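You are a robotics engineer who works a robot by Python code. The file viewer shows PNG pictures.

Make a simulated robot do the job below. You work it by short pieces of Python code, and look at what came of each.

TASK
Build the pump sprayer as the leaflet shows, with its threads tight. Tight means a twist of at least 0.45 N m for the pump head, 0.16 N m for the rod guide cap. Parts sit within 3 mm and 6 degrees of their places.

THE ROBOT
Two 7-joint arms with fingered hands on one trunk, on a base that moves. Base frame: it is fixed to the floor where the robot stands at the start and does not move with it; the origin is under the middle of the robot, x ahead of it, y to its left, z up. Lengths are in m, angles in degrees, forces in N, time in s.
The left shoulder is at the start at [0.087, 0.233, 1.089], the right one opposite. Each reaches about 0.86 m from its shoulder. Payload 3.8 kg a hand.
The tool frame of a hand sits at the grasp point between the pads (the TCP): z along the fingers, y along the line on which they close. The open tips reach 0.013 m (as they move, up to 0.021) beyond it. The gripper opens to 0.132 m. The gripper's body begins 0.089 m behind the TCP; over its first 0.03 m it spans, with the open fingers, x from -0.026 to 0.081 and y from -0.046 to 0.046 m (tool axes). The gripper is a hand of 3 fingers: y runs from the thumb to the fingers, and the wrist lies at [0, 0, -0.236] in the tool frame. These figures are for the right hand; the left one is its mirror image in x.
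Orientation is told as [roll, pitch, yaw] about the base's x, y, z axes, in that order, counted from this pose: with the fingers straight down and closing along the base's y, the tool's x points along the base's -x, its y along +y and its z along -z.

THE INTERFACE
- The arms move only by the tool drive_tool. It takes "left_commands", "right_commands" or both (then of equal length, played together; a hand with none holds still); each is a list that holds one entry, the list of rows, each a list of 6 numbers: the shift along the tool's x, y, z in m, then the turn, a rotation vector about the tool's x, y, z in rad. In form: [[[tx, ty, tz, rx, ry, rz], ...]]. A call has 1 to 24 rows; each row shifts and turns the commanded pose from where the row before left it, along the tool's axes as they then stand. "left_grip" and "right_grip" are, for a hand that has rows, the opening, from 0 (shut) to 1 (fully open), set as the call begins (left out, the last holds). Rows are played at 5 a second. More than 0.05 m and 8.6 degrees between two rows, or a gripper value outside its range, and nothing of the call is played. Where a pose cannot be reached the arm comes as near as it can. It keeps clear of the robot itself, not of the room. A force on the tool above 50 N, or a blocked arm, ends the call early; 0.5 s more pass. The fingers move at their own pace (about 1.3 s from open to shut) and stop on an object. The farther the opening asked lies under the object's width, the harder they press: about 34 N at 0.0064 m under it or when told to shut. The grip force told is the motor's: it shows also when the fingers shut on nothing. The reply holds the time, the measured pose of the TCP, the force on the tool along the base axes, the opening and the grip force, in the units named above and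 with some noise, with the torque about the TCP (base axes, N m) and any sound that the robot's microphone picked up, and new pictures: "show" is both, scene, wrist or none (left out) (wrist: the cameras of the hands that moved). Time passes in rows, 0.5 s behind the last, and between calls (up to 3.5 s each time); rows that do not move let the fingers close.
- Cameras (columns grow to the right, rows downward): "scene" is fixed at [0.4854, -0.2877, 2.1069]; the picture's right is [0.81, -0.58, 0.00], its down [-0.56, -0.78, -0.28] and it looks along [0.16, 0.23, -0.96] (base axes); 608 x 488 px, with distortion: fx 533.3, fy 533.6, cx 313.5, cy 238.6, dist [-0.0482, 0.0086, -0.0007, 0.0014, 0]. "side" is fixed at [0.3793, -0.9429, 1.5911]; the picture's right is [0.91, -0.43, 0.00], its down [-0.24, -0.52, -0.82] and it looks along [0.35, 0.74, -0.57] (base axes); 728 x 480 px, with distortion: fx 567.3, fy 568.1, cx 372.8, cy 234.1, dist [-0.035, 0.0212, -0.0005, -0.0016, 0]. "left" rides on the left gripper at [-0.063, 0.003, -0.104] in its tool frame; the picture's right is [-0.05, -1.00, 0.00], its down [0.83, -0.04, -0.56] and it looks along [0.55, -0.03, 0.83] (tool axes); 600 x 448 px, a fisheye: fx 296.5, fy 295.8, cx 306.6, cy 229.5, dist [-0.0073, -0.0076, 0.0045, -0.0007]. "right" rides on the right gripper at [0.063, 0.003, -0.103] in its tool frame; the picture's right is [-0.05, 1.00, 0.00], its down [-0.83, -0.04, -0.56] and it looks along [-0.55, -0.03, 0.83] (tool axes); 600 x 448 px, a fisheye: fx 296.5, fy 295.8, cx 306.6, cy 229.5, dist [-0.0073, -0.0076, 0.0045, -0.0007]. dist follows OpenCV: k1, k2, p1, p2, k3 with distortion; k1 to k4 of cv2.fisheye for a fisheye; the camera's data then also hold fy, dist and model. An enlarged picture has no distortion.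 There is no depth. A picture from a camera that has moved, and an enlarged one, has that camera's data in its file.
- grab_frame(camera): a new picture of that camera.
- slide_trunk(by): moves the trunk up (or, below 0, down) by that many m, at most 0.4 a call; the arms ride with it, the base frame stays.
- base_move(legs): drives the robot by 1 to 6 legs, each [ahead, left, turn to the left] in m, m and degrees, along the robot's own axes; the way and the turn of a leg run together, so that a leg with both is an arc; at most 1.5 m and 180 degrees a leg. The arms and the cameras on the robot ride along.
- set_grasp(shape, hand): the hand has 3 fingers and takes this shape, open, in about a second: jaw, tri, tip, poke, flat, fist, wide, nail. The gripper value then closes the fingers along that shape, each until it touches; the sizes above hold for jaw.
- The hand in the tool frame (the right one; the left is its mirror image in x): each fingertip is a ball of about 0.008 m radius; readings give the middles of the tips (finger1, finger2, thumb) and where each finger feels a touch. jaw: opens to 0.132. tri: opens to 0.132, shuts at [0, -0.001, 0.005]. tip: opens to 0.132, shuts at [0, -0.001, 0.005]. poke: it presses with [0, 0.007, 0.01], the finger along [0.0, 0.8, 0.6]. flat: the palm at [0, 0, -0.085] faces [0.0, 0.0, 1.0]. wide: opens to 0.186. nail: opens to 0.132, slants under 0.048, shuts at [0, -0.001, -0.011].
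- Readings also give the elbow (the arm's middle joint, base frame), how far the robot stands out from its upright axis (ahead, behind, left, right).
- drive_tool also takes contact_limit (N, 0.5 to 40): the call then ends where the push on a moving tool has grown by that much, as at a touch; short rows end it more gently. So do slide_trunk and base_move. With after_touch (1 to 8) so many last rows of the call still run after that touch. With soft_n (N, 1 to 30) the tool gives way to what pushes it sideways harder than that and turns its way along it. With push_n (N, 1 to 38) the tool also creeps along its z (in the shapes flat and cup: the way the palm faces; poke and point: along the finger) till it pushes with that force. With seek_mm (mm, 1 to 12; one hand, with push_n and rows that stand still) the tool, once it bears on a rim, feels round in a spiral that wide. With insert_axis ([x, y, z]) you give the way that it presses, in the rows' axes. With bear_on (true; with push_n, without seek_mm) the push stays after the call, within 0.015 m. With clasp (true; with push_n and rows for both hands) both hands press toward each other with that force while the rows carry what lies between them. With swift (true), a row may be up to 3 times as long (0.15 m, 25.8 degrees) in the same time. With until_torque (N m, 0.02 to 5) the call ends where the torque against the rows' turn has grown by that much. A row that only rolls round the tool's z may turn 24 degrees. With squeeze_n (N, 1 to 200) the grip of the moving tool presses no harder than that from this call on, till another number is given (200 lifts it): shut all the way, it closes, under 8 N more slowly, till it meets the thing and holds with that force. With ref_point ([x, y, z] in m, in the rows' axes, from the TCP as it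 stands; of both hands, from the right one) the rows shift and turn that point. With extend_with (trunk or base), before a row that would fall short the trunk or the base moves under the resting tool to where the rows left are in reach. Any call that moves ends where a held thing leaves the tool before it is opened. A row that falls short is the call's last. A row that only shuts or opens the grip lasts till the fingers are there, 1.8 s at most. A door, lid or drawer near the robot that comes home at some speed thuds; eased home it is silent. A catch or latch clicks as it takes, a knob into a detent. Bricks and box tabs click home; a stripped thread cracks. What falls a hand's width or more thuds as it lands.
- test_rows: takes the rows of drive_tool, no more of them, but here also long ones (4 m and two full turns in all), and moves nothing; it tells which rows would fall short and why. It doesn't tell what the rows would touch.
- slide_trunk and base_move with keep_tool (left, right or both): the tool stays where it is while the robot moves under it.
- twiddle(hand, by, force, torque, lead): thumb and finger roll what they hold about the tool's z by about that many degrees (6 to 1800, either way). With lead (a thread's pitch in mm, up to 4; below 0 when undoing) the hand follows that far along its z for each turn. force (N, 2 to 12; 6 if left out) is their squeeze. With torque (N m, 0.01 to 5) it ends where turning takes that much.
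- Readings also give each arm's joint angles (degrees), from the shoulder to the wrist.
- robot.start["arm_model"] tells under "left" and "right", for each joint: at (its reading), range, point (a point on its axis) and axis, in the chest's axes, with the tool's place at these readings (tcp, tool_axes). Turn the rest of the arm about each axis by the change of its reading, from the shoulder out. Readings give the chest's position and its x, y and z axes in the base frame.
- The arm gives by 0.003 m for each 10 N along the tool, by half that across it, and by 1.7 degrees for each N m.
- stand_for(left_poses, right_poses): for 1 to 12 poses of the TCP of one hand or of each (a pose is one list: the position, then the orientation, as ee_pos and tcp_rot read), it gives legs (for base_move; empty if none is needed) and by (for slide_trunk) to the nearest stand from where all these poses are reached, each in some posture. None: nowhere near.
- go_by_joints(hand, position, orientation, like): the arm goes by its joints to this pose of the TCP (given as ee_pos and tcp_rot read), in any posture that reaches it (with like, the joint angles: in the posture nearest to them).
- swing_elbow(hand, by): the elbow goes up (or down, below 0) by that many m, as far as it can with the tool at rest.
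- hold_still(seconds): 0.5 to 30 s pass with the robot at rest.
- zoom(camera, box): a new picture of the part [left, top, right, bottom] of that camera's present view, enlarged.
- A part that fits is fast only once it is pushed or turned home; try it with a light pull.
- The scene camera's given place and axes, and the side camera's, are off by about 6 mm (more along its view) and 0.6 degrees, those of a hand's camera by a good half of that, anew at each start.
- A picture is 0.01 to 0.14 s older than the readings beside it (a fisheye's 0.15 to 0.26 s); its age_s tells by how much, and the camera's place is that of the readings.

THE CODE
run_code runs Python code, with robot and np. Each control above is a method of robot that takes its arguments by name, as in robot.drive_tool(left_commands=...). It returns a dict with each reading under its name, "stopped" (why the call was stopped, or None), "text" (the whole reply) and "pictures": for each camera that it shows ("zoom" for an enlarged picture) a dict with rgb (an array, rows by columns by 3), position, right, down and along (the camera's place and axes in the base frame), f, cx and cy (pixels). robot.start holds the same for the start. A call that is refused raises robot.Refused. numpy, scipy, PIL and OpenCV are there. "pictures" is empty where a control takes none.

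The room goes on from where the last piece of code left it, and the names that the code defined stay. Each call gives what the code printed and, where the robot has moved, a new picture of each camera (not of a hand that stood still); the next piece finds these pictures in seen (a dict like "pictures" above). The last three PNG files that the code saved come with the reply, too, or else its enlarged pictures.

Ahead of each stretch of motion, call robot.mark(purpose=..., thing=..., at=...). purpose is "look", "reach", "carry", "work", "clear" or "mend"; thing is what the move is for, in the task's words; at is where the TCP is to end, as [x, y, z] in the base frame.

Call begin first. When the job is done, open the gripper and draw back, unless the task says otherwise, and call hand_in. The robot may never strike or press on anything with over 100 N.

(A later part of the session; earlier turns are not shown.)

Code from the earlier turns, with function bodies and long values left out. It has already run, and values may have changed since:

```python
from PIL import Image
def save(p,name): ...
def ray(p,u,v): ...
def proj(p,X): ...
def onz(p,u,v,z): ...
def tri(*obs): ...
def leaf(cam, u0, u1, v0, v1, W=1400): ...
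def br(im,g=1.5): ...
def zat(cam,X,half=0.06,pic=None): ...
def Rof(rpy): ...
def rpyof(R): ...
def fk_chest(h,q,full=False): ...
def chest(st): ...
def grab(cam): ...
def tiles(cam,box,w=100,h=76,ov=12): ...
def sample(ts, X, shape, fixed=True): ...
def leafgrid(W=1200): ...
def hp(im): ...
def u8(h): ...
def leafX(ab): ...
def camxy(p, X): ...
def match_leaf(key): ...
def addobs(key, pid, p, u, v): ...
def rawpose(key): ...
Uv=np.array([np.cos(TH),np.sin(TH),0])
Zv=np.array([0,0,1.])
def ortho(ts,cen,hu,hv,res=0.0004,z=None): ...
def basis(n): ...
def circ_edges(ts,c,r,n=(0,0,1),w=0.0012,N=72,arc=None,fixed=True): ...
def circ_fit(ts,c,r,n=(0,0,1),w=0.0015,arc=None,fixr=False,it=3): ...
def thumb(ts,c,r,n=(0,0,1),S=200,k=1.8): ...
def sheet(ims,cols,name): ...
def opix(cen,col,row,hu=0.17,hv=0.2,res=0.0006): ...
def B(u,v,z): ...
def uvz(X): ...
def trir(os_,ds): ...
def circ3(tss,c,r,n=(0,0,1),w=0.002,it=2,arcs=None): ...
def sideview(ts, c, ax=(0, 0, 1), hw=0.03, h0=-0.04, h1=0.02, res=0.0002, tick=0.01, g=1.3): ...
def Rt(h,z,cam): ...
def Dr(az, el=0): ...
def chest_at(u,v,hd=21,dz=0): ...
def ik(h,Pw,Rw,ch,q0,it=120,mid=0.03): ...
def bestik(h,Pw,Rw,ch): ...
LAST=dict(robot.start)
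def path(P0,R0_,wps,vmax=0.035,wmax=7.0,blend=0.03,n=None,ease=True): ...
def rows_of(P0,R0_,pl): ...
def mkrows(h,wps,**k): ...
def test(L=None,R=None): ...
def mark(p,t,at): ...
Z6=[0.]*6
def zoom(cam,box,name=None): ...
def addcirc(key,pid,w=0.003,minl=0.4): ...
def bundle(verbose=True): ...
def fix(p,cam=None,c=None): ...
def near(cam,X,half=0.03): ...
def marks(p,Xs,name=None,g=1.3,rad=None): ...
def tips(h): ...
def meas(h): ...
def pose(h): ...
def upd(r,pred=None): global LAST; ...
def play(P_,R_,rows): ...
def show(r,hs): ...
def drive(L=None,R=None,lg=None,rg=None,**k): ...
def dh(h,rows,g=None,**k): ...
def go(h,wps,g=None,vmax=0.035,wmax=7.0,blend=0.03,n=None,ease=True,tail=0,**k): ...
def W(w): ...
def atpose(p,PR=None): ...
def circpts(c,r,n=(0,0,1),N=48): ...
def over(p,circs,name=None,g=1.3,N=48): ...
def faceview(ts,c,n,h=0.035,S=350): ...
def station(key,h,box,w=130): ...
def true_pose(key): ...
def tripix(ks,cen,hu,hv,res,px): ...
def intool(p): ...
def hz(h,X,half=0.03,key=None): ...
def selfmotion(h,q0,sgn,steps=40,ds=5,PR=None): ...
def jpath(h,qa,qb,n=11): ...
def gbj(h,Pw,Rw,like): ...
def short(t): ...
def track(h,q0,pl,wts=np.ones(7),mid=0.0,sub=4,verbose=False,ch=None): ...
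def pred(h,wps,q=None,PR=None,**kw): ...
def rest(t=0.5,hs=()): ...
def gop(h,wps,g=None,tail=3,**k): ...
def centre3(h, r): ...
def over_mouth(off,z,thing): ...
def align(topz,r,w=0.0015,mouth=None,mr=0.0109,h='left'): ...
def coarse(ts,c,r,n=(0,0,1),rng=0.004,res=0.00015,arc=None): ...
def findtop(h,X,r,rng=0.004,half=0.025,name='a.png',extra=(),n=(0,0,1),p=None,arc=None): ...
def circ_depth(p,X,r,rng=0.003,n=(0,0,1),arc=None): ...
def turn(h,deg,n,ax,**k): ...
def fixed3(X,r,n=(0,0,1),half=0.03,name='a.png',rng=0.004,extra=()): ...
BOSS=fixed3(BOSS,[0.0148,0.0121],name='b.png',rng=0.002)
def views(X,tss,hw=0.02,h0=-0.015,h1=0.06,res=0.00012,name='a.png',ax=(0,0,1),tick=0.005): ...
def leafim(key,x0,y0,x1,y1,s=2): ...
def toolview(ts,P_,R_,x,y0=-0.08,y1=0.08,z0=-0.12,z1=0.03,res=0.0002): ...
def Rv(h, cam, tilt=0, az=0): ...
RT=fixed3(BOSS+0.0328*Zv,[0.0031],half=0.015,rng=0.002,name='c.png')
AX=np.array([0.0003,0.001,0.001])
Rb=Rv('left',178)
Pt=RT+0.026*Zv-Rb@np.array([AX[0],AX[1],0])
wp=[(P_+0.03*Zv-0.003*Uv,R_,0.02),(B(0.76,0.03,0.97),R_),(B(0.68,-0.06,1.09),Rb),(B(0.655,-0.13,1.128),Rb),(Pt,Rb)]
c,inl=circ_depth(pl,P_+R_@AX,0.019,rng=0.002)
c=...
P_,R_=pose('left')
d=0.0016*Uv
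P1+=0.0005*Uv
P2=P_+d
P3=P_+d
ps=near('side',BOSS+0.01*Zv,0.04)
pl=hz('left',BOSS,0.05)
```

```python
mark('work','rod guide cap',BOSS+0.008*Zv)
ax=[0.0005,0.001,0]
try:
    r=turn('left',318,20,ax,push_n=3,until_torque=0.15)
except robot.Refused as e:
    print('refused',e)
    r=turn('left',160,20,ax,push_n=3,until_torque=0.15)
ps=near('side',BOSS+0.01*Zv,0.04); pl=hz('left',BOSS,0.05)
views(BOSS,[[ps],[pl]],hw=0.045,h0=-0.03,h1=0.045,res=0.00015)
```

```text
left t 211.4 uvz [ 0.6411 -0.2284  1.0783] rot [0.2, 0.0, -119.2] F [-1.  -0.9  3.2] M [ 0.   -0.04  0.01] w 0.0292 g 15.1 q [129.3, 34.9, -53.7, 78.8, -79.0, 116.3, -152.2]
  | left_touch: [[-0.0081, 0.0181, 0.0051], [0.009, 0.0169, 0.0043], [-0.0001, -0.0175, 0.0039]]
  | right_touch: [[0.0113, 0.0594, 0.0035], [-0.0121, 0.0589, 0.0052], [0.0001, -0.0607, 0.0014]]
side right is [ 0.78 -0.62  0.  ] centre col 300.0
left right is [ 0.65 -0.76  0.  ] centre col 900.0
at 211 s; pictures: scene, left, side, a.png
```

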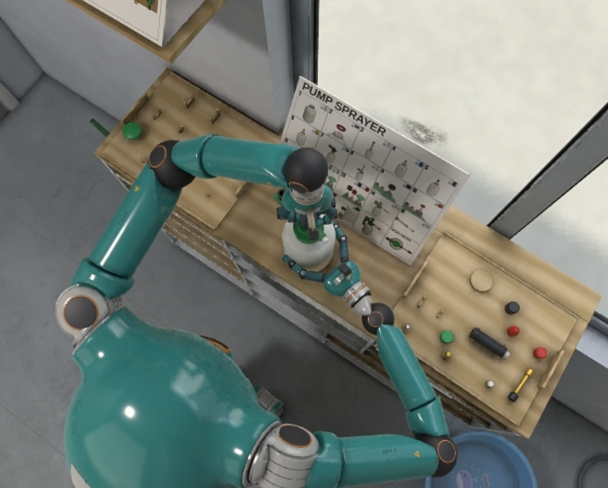

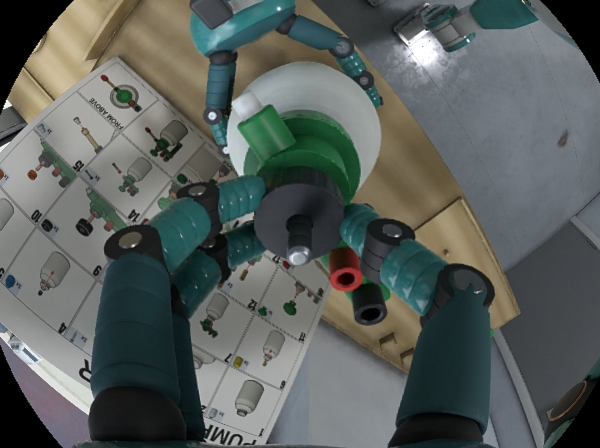

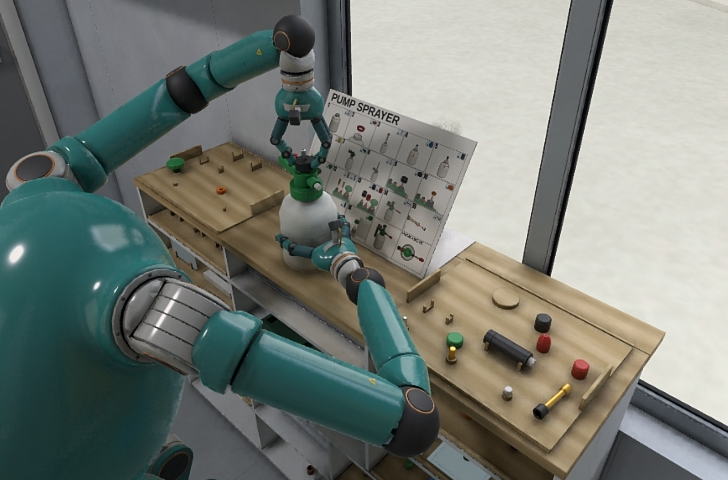

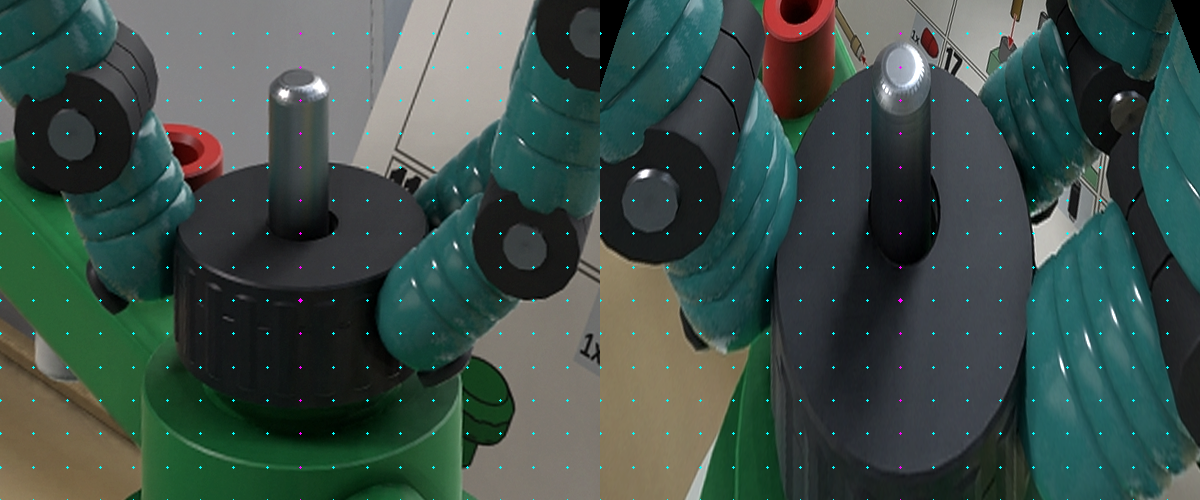

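```python
def regrip(h,deg,w,lift,down,n=None,sq=15):
    n=n or int(np.ceil(deg/23))
    rows=[Z6,[0,0,-lift,0,0,0]]+[[0,0,0,0,0,-float(np.radians(deg/n))]]*n+[[0,0,down/2,0,0,0]]*2
    dh(h,rows,W(w)); return dh(h,[Z6],0,squeeze_n=sq)
r=regrip('left',285,0.045,0.009,0.0098)
P_,R_=pose('left'); p=hz('left',P_,0.035)
c,inl=circ_depth(p,P_+R_@AX,0.019,rng=0.002); print('cap in hand cam',uvz(c),R_.T@(c-P_),inl)
if not r['stopped']:
    r=turn('left',300,18,ax,push_n=3,until_torque=0.15)
ps=near('side',BOSS+0.01*Zv,0.04); pl=hz('left',BOSS,0.05)
views(BOSS,[[ps],[pl]],hw=0.045,h0=-0.03,h1=0.045,res=0.00015)
```

```text
left t 216.0 uvz [ 0.6408 -0.2283  1.077 ] rot [0.1, 0.1, 165.8] F [-0.4  0.1 -0.5] M [ 0.04 -0.01 -0.01] w 0.0441 g 0.1 q [155.5, 41.4, -98.8, 79.1, -49.3, 90.1, 119.9]
  | right_touch: [[0.0112, 0.0587, 0.0033], [-0.012, 0.0587, 0.0038], [0.0, -0.0607, 0.0018]]
left t 217.1 uvz [ 0.6407 -0.2281  1.0767] rot [0.1, 0.1, 165.7] F [ 0.2 -0.2  0.4] M [ 0.01 -0.    0.03] w 0.0307 g 15.1 q [155.5, 41.4, -98.9, 79.1, -49.3, 90.1, 119.8]
  | left_mean force: [-0.11, -0.11, -0.1]
  | left_touch: [[-0.0105, 0.0182, 0.0051], [0.0094, 0.0179, 0.0057], [0.0008, -0.0178, 0.0042]]
  | right_mean force: [-0.19, 0.07, -0.1]
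  | right_touch: [[0.0112, 0.0594, 0.0025], [-0.0115, 0.059, 0.004], [0.0002, -0.0613, 0.0018]]
cap in hand cam [ 0.642  -0.2301  1.0776] [ 0.0022  0.0009 -0.0009] 0.9027777777777778
left t 221.2 uvz [ 0.6399 -0.2292  1.0745] rot [0.0, 0.0, -134.2] F [-0.7 -0.2  3. ] M [-0.02 -0.    0.  ] w 0.0309 g 14.7 q [130.2, 35.7, -56.2, 79.3, -77.4, 114.5, -167.3]
  | left_touch: [[-0.0095, 0.0166, 0.0035], [0.0094, 0.0181, 0.0052], [0.0006, -0.0175, 0.0033]]
  | right_touch: [[0.0105, 0.0588, 0.003], [-0.0118, 0.0582, 0.0038], [0.0003, -0.0609, 0.0025]]
side right is [ 0.78 -0.62  0.  ] centre col 300.0
left right is [ 0.43 -0.9   0.  ] centre col 900.0
at 221 s; pictures: scene, left, side, a.png
```

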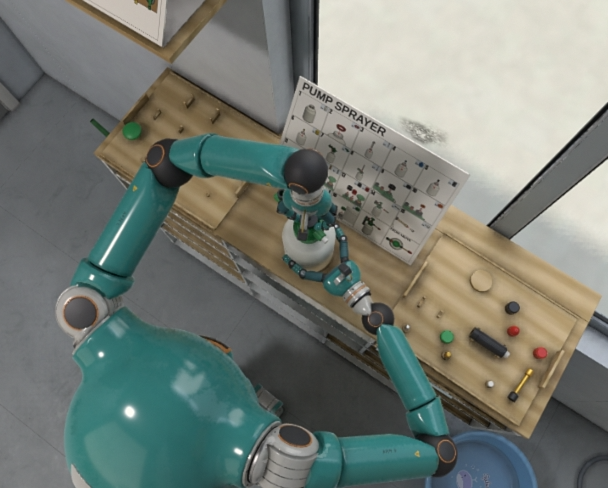

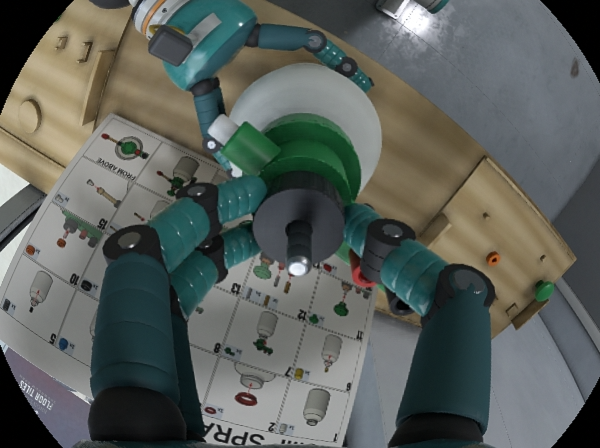

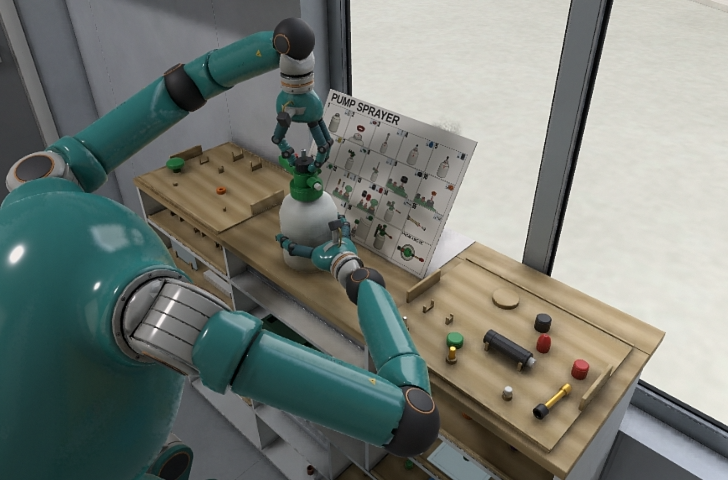

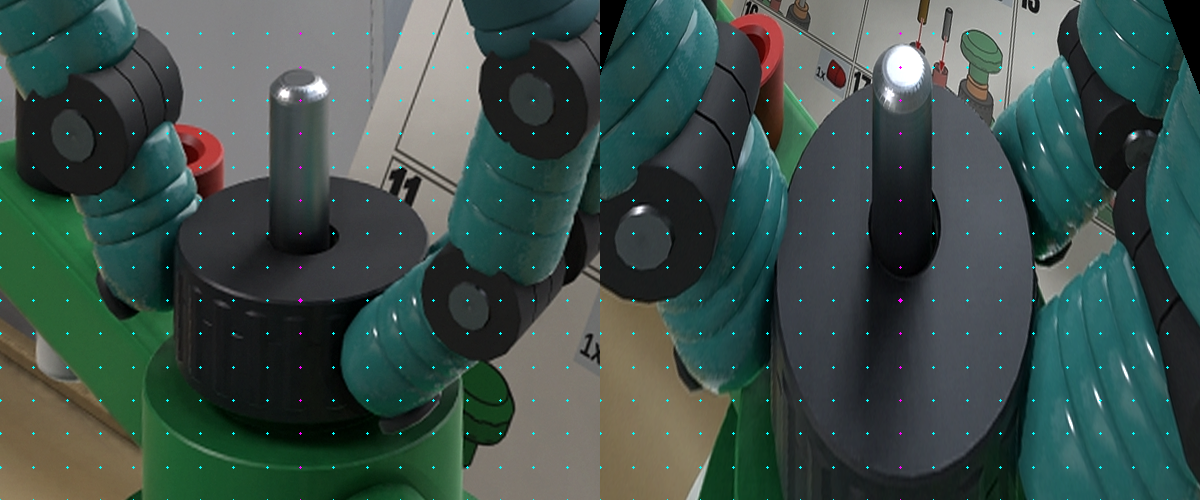

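```python
r=regrip('left',300,0.045,0.012,0.0098,sq=20)
P_,R_=pose('left'); p=hz('left',P_,0.035)
c,inl=circ_depth(p,P_+R_@AX,0.019,rng=0.002); print('cap in hand cam',uvz(c),R_.T@(c-P_),inl)
if not r['stopped']:
    r=turn('left',300,18,ax,push_n=3,until_torque=0.15)
ps=near('side',BOSS+0.01*Zv,0.04); pl=hz('left',BOSS,0.05)
views(BOSS,[[ps],[pl]],hw=0.045,h0=-0.03,h1=0.045,res=0.00015)
```

```text
left t 226.0 uvz [ 0.6391 -0.2284  1.0761] rot [0.0, 0.0, 166.0] F [0.3 0.3 0.5] M [0.02 0.   0.01] w 0.0449 g 0.1 q [157.0, 41.2, -101.0, 79.7, -47.9, 88.9, 119.6]
  | right_touch: [[0.0115, 0.0585, 0.0029], [-0.012, 0.0587, 0.004], [0.0007, -0.0609, 0.0017]]
left t 227.1 uvz [ 0.6387 -0.2282  1.0761] rot [0.0, 0.0, 165.9] F [-0.5 -0.5 -0.6] M [ 0.01 -0.04  0.01] w 0.032 g 9.1 q [157.0, 41.2, -101.0, 79.6, -47.8, 88.9, 119.5]
  | left_mean force: [0.26, -0.07, 0.25]
  | left_touch: [[-0.0079, 0.0165, 0.0065], [0.0099, 0.0176, 0.0046], [0.002, -0.0196, 0.0038]]
  | right_mean force: [0.02, -0.06, 0.13]
  | right_touch: [[0.0108, 0.0586, 0.0026], [-0.0122, 0.0593, 0.0044], [-0.0006, -0.0609, 0.0025]]
cap in hand cam [ 0.6405 -0.2296  1.0728] [0.0023 0.0001 0.0034] 0.5
left t 231.2 uvz [ 0.6378 -0.2295  1.0713] rot [0.1, -0.1, -134.5] F [-1.2 -1.4  2.4] M [-0.06 -0.04  0.03] w 0.0305 g 20.1 q [130.4, 36.0, -56.7, 79.8, -76.8, 114.0, -167.2]
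  | left_touch: [[-0.0076, 0.0168, 0.0054], [0.0103, 0.0186, 0.0045], [0.0011, -0.0181, 0.0034]]
  | right_touch: [[0.0108, 0.0584, 0.0032], [-0.0116, 0.0588, 0.0044], [0.0, -0.0607, 0.0017]]
side right is [ 0.78 -0.62  0.  ] centre col 300.0
left right is [ 0.42 -0.91  0.  ] centre col 900.0
at 231 s; pictures: scene, side, a.png
```

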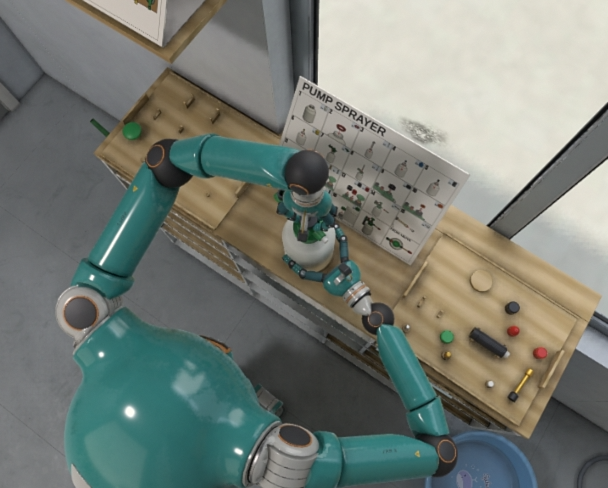

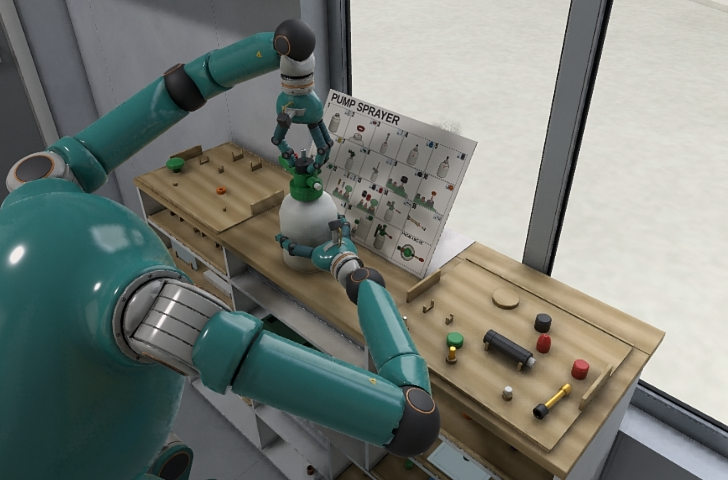

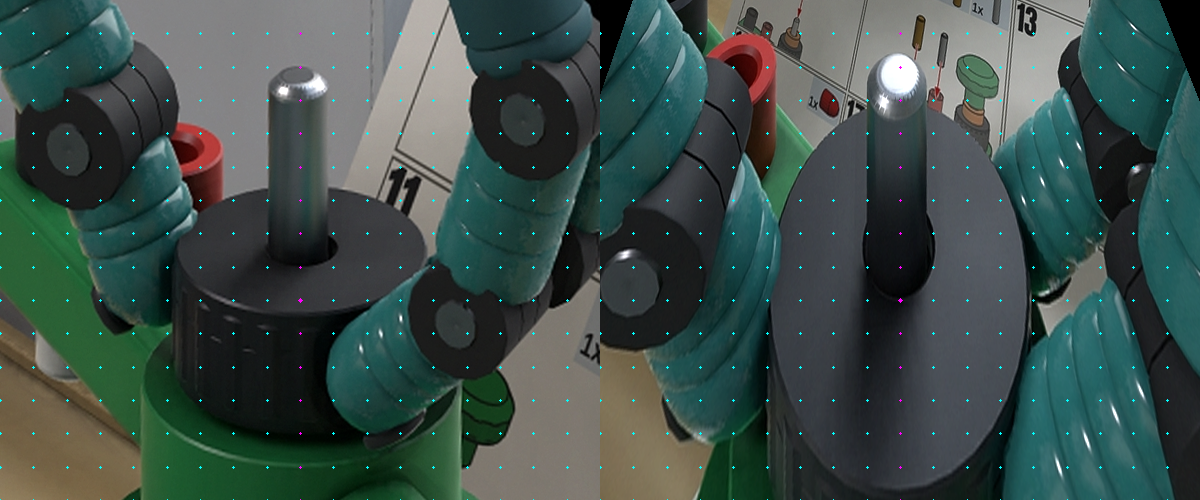

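```python
def regrip2(h,deg,w,Pt,lift=0.009,sq=20):
    P_,R_=pose(h); n=int(np.ceil(deg/23))
    d=R_.T@(Pt+lift*Zv-P_)
    rows=[Z6,[0,0,float(d[2])*0.7,0,0,0],[float(d[0]),float(d[1]),float(d[2])*0.3,0,0,0]]+[[0,0,0,0,0,-float(np.radians(deg/n))]]*n+[[0,0,lift/2,0,0,0]]*2
    dh(h,rows,W(w)); return dh(h,[Z6,Z6],0,squeeze_n=sq)
r=regrip2('left',300,0.045,B(0.6405,-0.2282,1.0750))
P_,R_=pose('left'); p=hz('left',P_,0.035)
c,inl=circ_depth(p,P_+R_@AX,0.019,rng=0.003); print('cap in hand cam',uvz(c),R_.T@(c-P_),inl)
if not r['stopped']:
    r=turn('left',300,24,ax,push_n=2,until_torque=0.12)
ps=near('side',BOSS+0.01*Zv,0.04); pl=hz('left',BOSS,0.05)
views(BOSS,[[ps],[pl]],hw=0.045,h0=-0.03,h1=0.045,res=0.00015)
```

```text
left t 236.2 uvz [ 0.6406 -0.2277  1.0749] rot [0.1, -0.1, 165.8] F [-0.6 -1.   0.4] M [ 0.02 -0.02  0.01] w 0.0453 g 0.0 q [154.8, 41.4, -97.8, 79.1, -50.0, 90.7, 120.2]
  | right_touch: [[0.0109, 0.0591, 0.0024], [-0.0121, 0.0593, 0.0045], [0.0011, -0.0601, 0.0024]]
left t 237.6 uvz [ 0.6407 -0.2274  1.0748] rot [0.1, -0.1, 165.8] F [ 0.9 -0.1  0.2] M [-0.01 -0.05  0.05] w 0.0297 g 14.5 q [154.8, 41.5, -97.9, 79.1, -50.0, 90.7, 120.2]
  | left_mean force: [-0.13, 0.12, -0.03]
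  | left_touch: [[-0.01, 0.0187, 0.0042], [0.0098, 0.0191, 0.0044], [0.002, -0.0178, 0.0048]]
  | right_mean force: [-0.15, 0.3, 0.14]
  | right_touch: [[0.0107, 0.0592, 0.0031], [-0.0122, 0.0593, 0.0034], [-0.0007, -0.0602, 0.0016]]
cap in hand cam [ 0.6416 -0.2303  1.0742] [0.0024 0.0018 0.0006] 0.875
STOPPED: stopped in row 14 (left hand): the torque grew by the amount asked; the commanded pose is now the measured one
left t 240.8 uvz [ 0.6405 -0.2297  1.0729] rot [0.1, 0.3, 10.2] F [-0.6 -1.   1.3] M [ 0.02  0.   -0.19] w 0.0292 g 20.2 q [138.7, 39.4, -71.1, 78.7, -67.5, 105.3, -26.4]
  | left_touch: [[-0.01, 0.0187, 0.0046], [0.0095, 0.018, 0.0047], [-0.0009, -0.017, 0.0033]]
  | right_touch: [[0.0107, 0.0583, 0.0035], [-0.0126, 0.0586, 0.0041], [-0.0001, -0.0606, 0.0014]]
  | stopped in row 14 (left hand): the torque grew by the amount asked; the commanded pose is now the measured one
side right is [ 0.78 -0.62  0.  ] centre col 300.0
left right is [0.18 0.98 0.  ] centre col 900.0
at 241 s; pictures: scene, left, side, a.png
```

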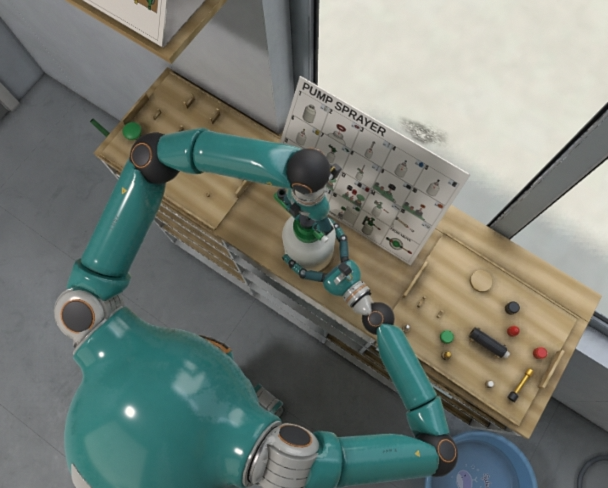

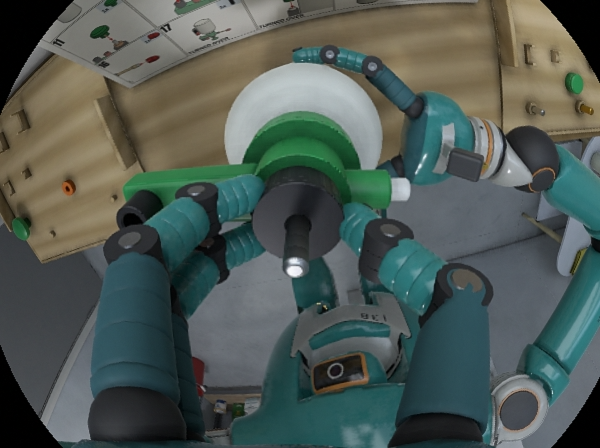

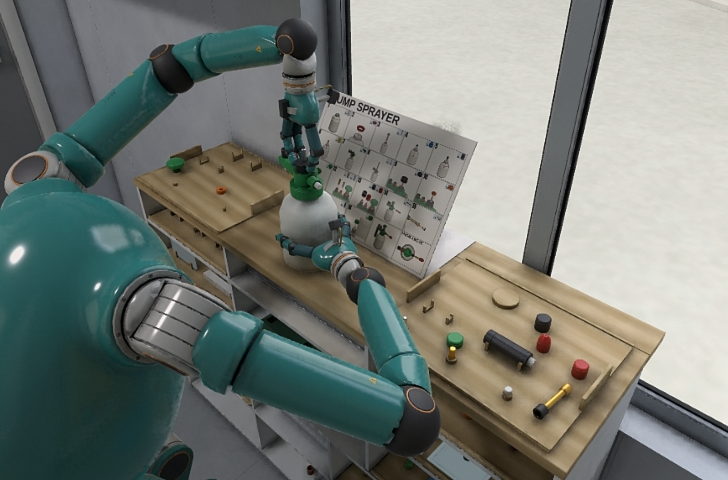

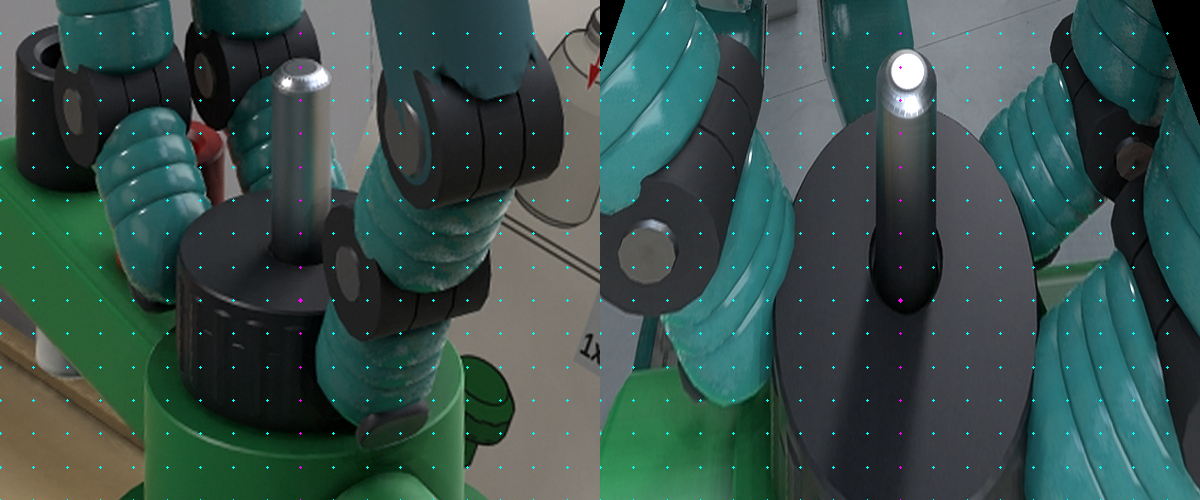

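```python
def Mz(h,n=1):
    return uvz(LAST[h+'_moment'])
for k in range(3):
    r=dh('left',[[0,0,0,0,0,float(np.radians(0.5))]]*2+[Z6]*2,ref_point=[0.001,0.001,0])
    print('right M',Mz('right'),LAST['left_fingertips'])
    if Mz('left')[2]<-0.245: break
```

```text
left t 241.7 uvz [ 0.6404 -0.23    1.0731] rot [0.1, 0.3, 9.3] F [-1.8  0.1 -0.3] M [ 0.04 -0.01 -0.14] w 0.0292 g 20.0 q [140.9, 40.0, -74.8, 78.7, -65.1, 103.1, -28.3]
  | left_mean force: [-1.35, -0.94, 0.31]
  | left_touch: [[-0.01, 0.0192, 0.0051], [0.0088, 0.0182, 0.0048], [-0.0012, -0.0162, 0.004]]
  | right_mean force: [1.69, 0.33, 0.58]
  | right_touch: [[0.0111, 0.059, 0.0031], [-0.012, 0.0587, 0.0038], [-0.0006, -0.061, 0.0015]]
right M [-0.0051  0.0984  0.13  ] [[-0.0124, 0.0228, 0.0045], [0.012, 0.0221, 0.0047], [0.0007, -0.0231, 0.0039]]
left t 242.7 uvz [ 0.6413 -0.2299  1.0739] rot [0.2, 0.3, 8.4] F [-1.3 -0.4  0.3] M [ 0.02  0.02 -0.1 ] w 0.0291 g 19.7 q [140.8, 39.9, -74.7, 78.5, -65.2, 103.3, -29.3]
  | left_mean force: [-2.5, -0.43, 0.01]
  | left_touch: [[-0.0088, 0.019, 0.005], [0.0093, 0.018, 0.0054], [-0.0015, -0.0165, 0.0038]]
  | right_mean force: [1.77, 0.37, 0.43]
  | right_touch: [[0.0109, 0.0587, 0.0032], [-0.0122, 0.0589, 0.0035], [0.0, -0.0612, 0.0021]]
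right M [0.0251 0.0654 0.08  ] [[-0.0124, 0.0228, 0.0045], [0.012, 0.0221, 0.0047], [0.0007, -0.0231, 0.0039]]
left t 243.9 uvz [ 0.6411 -0.2297  1.0742] rot [0.4, 0.4, 7.5] F [-1.8 -0.6 -0.1] M [ 0.05 -0.01 -0.09] w 0.0291 g 19.6 q [140.8, 39.9, -74.5, 78.6, -65.3, 103.4, -30.1]
  | left_mean force: [-1.6, -0.98, 0.07]
  | left_touch: [[-0.0094, 0.0187, 0.0046], [0.0103, 0.0184, 0.0044], [-0.0017, -0.0175, 0.0038]]
  | right_mean force: [1.63, 1.2, 0.52]
  | right_touch: [[0.0113, 0.0586, 0.0029], [-0.0117, 0.06, 0.0035], [0.0, -0.0608, 0.0019]]
right M [0.0287 0.0747 0.06  ] [[-0.0124, 0.0228, 0.0045], [0.012, 0.0221, 0.0047], [0.0007, -0.0231, 0.0039]]
at 244 s; pictures: scene, side
```

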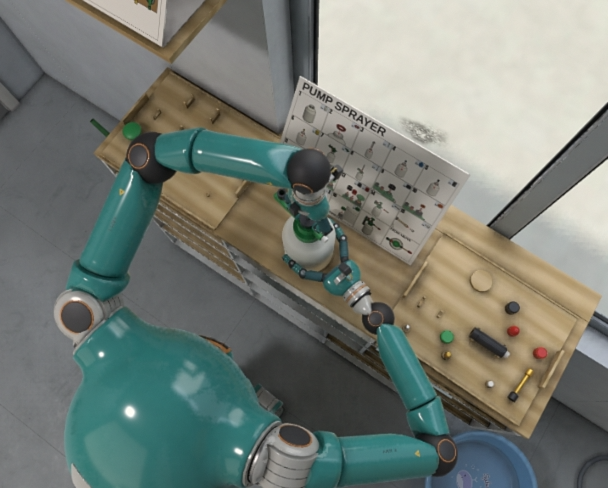

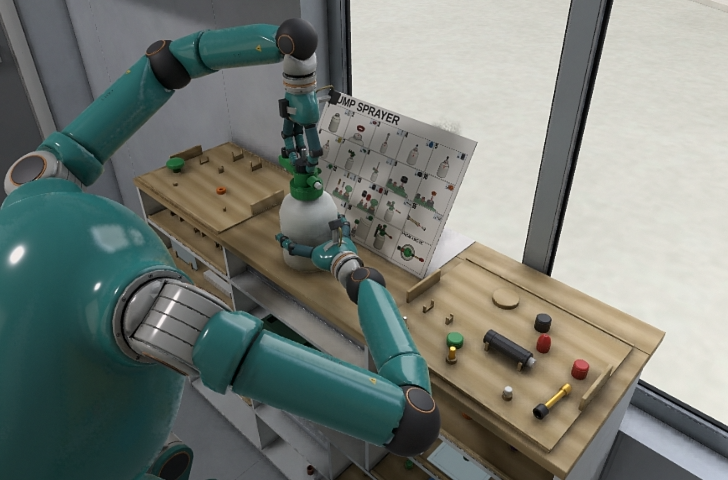

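```python
P_,R_=pose('left')
pl2=hz('left',BOSS,0.05); ps2=near('side',BOSS+0.01*Zv,0.04)
Image.fromarray(np.hstack([br(pl['rgb'],1.7),br(pl2['rgb'],1.7)])).save('a.png')
Image.fromarray(np.hstack([br(ps['rgb'],1.7),br(ps2['rgb'],1.7)])).save('b.png')
pc=near('scene',BOSS,0.06); Image.fromarray(br(pc['rgb'],1.5)).save('c.png')
```

```text
at 244 s; pictures: a.png, b.png, c.png
```

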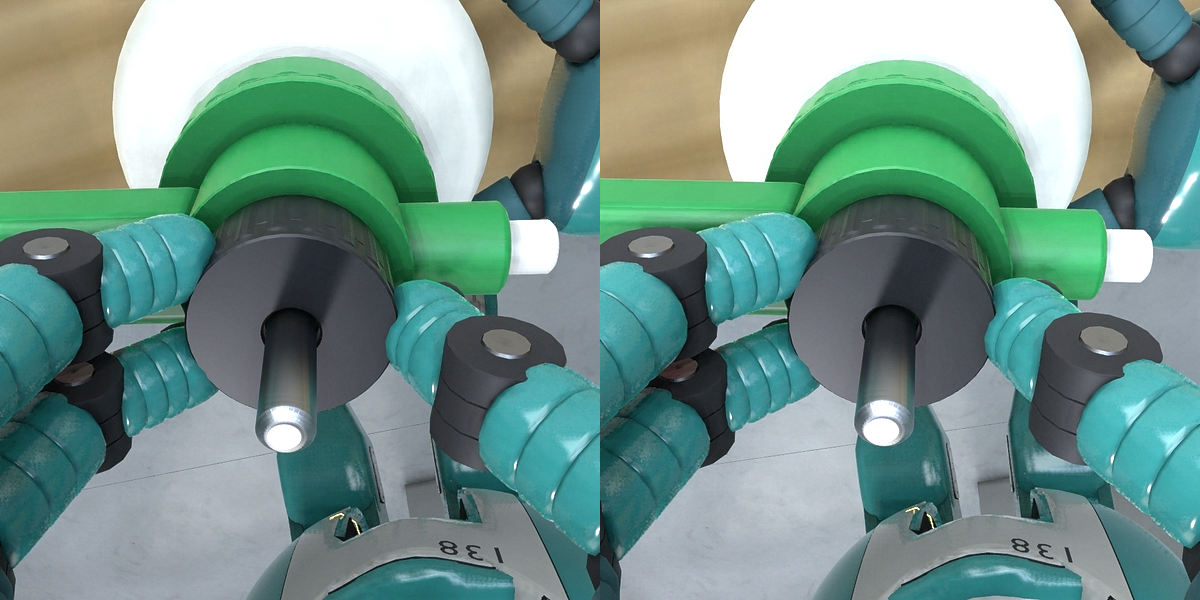

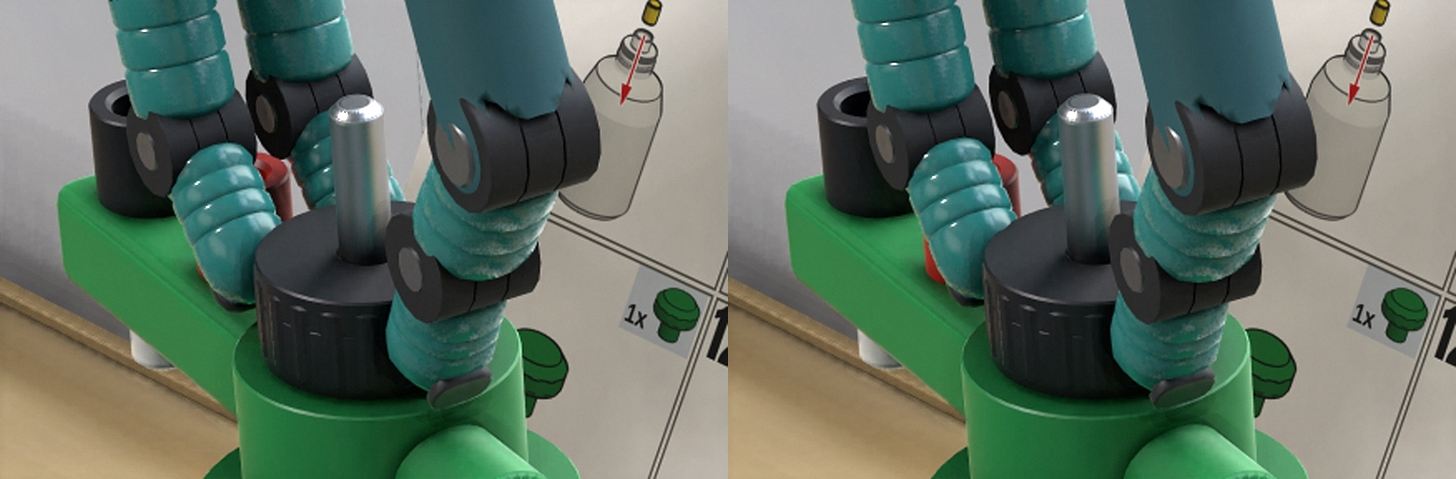

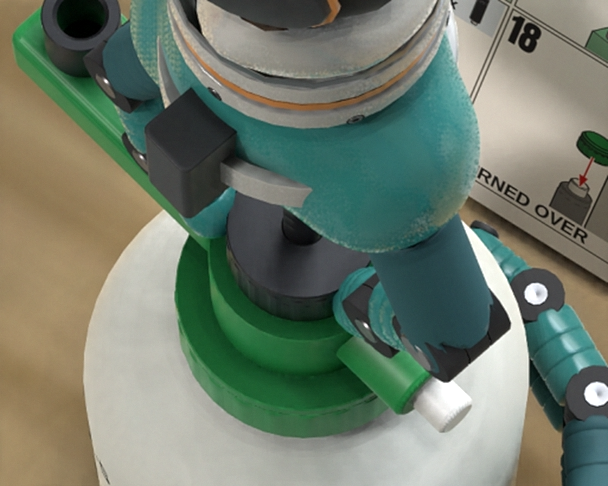

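```python
def regrip2(h,deg,w,Pt,lift=0.009,sq=20):
    P_,R_=pose(h); n=int(np.ceil(abs(deg)/23))
    d=R_.T@(Pt+lift*Zv-P_)
    rows=[Z6,[0,0,float(d[2])*0.7,0,0,0],[float(d[0]),float(d[1]),float(d[2])*0.3,0,0,0]]+[[0,0,0,0,0,-float(np.radians(deg/n))]]*n+[[0,0,lift/2,0,0,0]]*2
    dh(h,rows,W(w)); return dh(h,[Z6,Z6,Z6],0,squeeze_n=sq)
r=regrip2('left',-46,0.043,B(0.6402,-0.2298,1.0728),lift=0.012,sq=40)
r=rest(0.5,['left']); print(Mz('right'))
pl=hz('left',BOSS,0.04); ps=near('side',BOSS+0.01*Zv,0.04)
Image.fromarray(np.hstack([br(pl['rgb'],1.7)[:479],br(ps['rgb'],1.7)[:479]])).save('a.png')
```

```text
left t 246.4 uvz [ 0.6396 -0.2293  1.0726] rot [-0.2, 0.0, -38.6] F [ 1.2  0.8 -0.4] M [-0.02 -0.02  0.01] w 0.0423 g 0.2 q [142.2, 40.6, -76.6, 79.1, -63.8, 101.8, -76.5]
  | right_touch: [[0.0105, 0.0591, 0.0027], [-0.0121, 0.0587, 0.004], [-0.0002, -0.0608, 0.0016]]
left t 247.7 uvz [ 0.6397 -0.2293  1.0721] rot [-0.1, 0.0, -38.4] F [-0.3 -0.3  0.3] M [ 0.03 -0.07  0.12] w 0.0295 g 33.7 q [142.1, 40.6, -76.7, 79.2, -63.9, 101.7, -76.3]
  | left_mean force: [-0.31, -0.05, 0.09]
  | left_touch: [[-0.0095, 0.0166, 0.0046], [0.0093, 0.018, 0.0051], [-0.0002, -0.0171, 0.0031]]
  | right_mean force: [0.28, 0.23, 0.11]
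  | right_touch: [[0.0108, 0.059, 0.0031], [-0.0119, 0.0591, 0.0042], [-0.0006, -0.0614, 0.0017]]
left t 248.2 uvz [ 0.6397 -0.2293  1.0721] rot [-0.1, 0.0, -38.4] F [-0.6 -0.6  0.1] M [ 0.03 -0.07  0.09] w 0.0294 g 33.7 q [142.2, 40.6, -76.7, 79.2, -63.9, 101.7, -76.3]
  | left_mean force: [-0.59, -0.22, -0.29]
  | left_touch: [[-0.0093, 0.0171, 0.0051], [0.0087, 0.0178, 0.0049], [-0.0004, -0.0173, 0.0033]]
  | right_mean force: [0.06, 0.78, 0.17]
  | right_touch: [[0.0116, 0.0591, 0.0026], [-0.0113, 0.0585, 0.0037], [0.0003, -0.0611, 0.0019]]
[ 0.0072  0.0187 -0.08  ]
at 248 s; pictures: scene, left, side, a.png
```

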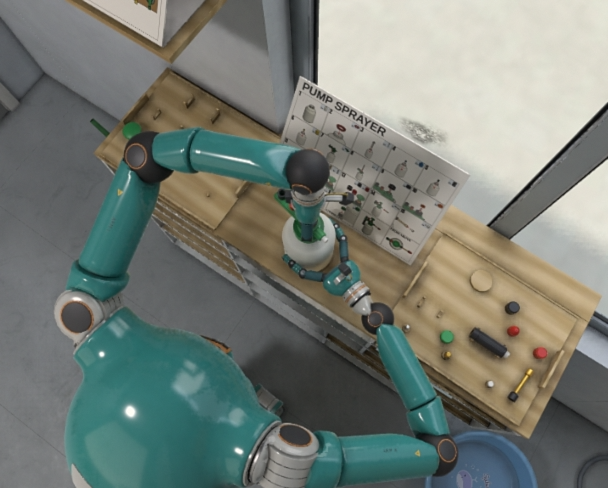

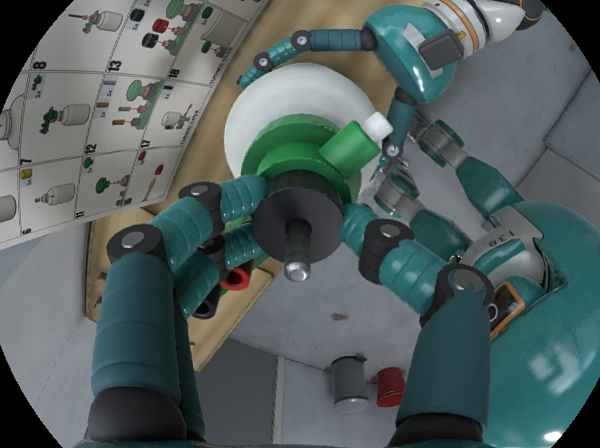

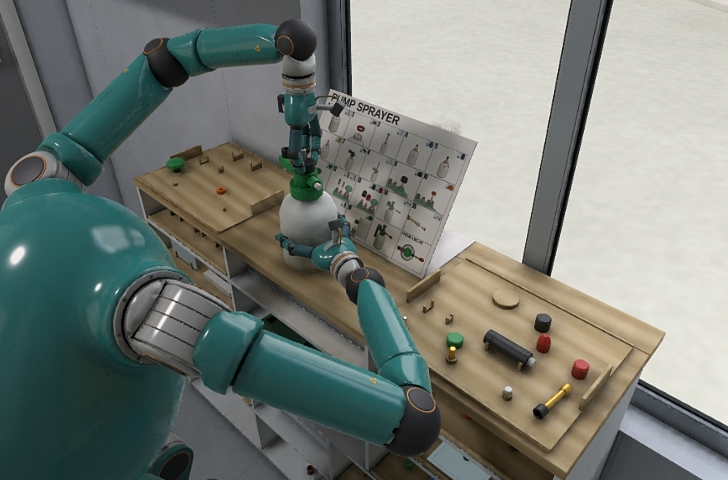

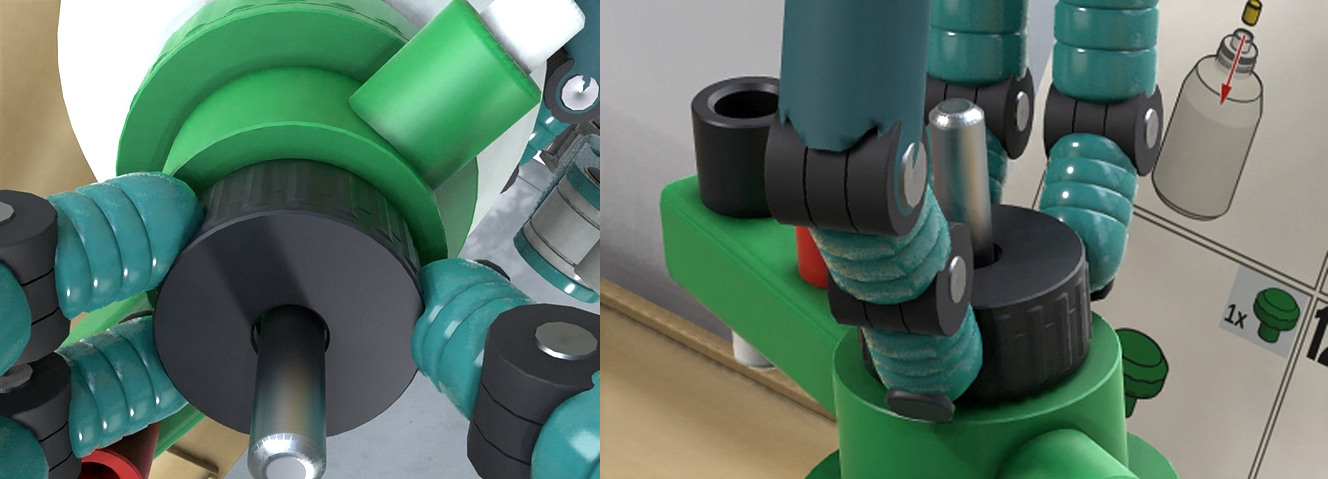

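```python
r=turn('left',24,20,[0.001,0.001,0],until_torque=0.28)
print('right M',Mz('right'))
pl2=hz('left',BOSS,0.04); ps2=near('side',BOSS+0.01*Zv,0.04)
Image.fromarray(np.vstack([np.hstack([br(pl['rgb'],1.9)[:479],br(ps['rgb'],1.9)[:479]]),np.hstack([br(pl2['rgb'],1.9)[:479],br(ps2['rgb'],1.9)[:479]])])).save('a.png')
```

```text
STOPPED: stopped in row 15 (left hand): the torque grew by the amount asked; the commanded pose is now the measured one
left t 252.3 uvz [ 0.64   -0.2289  1.0717] rot [0.1, 0.1, -52.7] F [ 0.3 -0.2 -0.9] M [ 0.02 -0.08  0.26] w 0.0295 g 34.4 q [140.8, 40.1, -74.4, 79.3, -65.5, 103.2, -89.7]
  | left_touch: [[-0.0098, 0.0168, 0.0049], [0.009, 0.0181, 0.0042], [0.0013, -0.0174, 0.0034]]
  | right_touch: [[0.0109, 0.0588, 0.003], [-0.0123, 0.0595, 0.0044], [0.0002, -0.0608, 0.002]]
  | stopped in row 15 (left hand): the torque grew by the amount asked; the commanded pose is now the measured one
right M [-0.0409  0.005  -0.26  ]
at 252 s; pictures: scene, left, side, a.png
```

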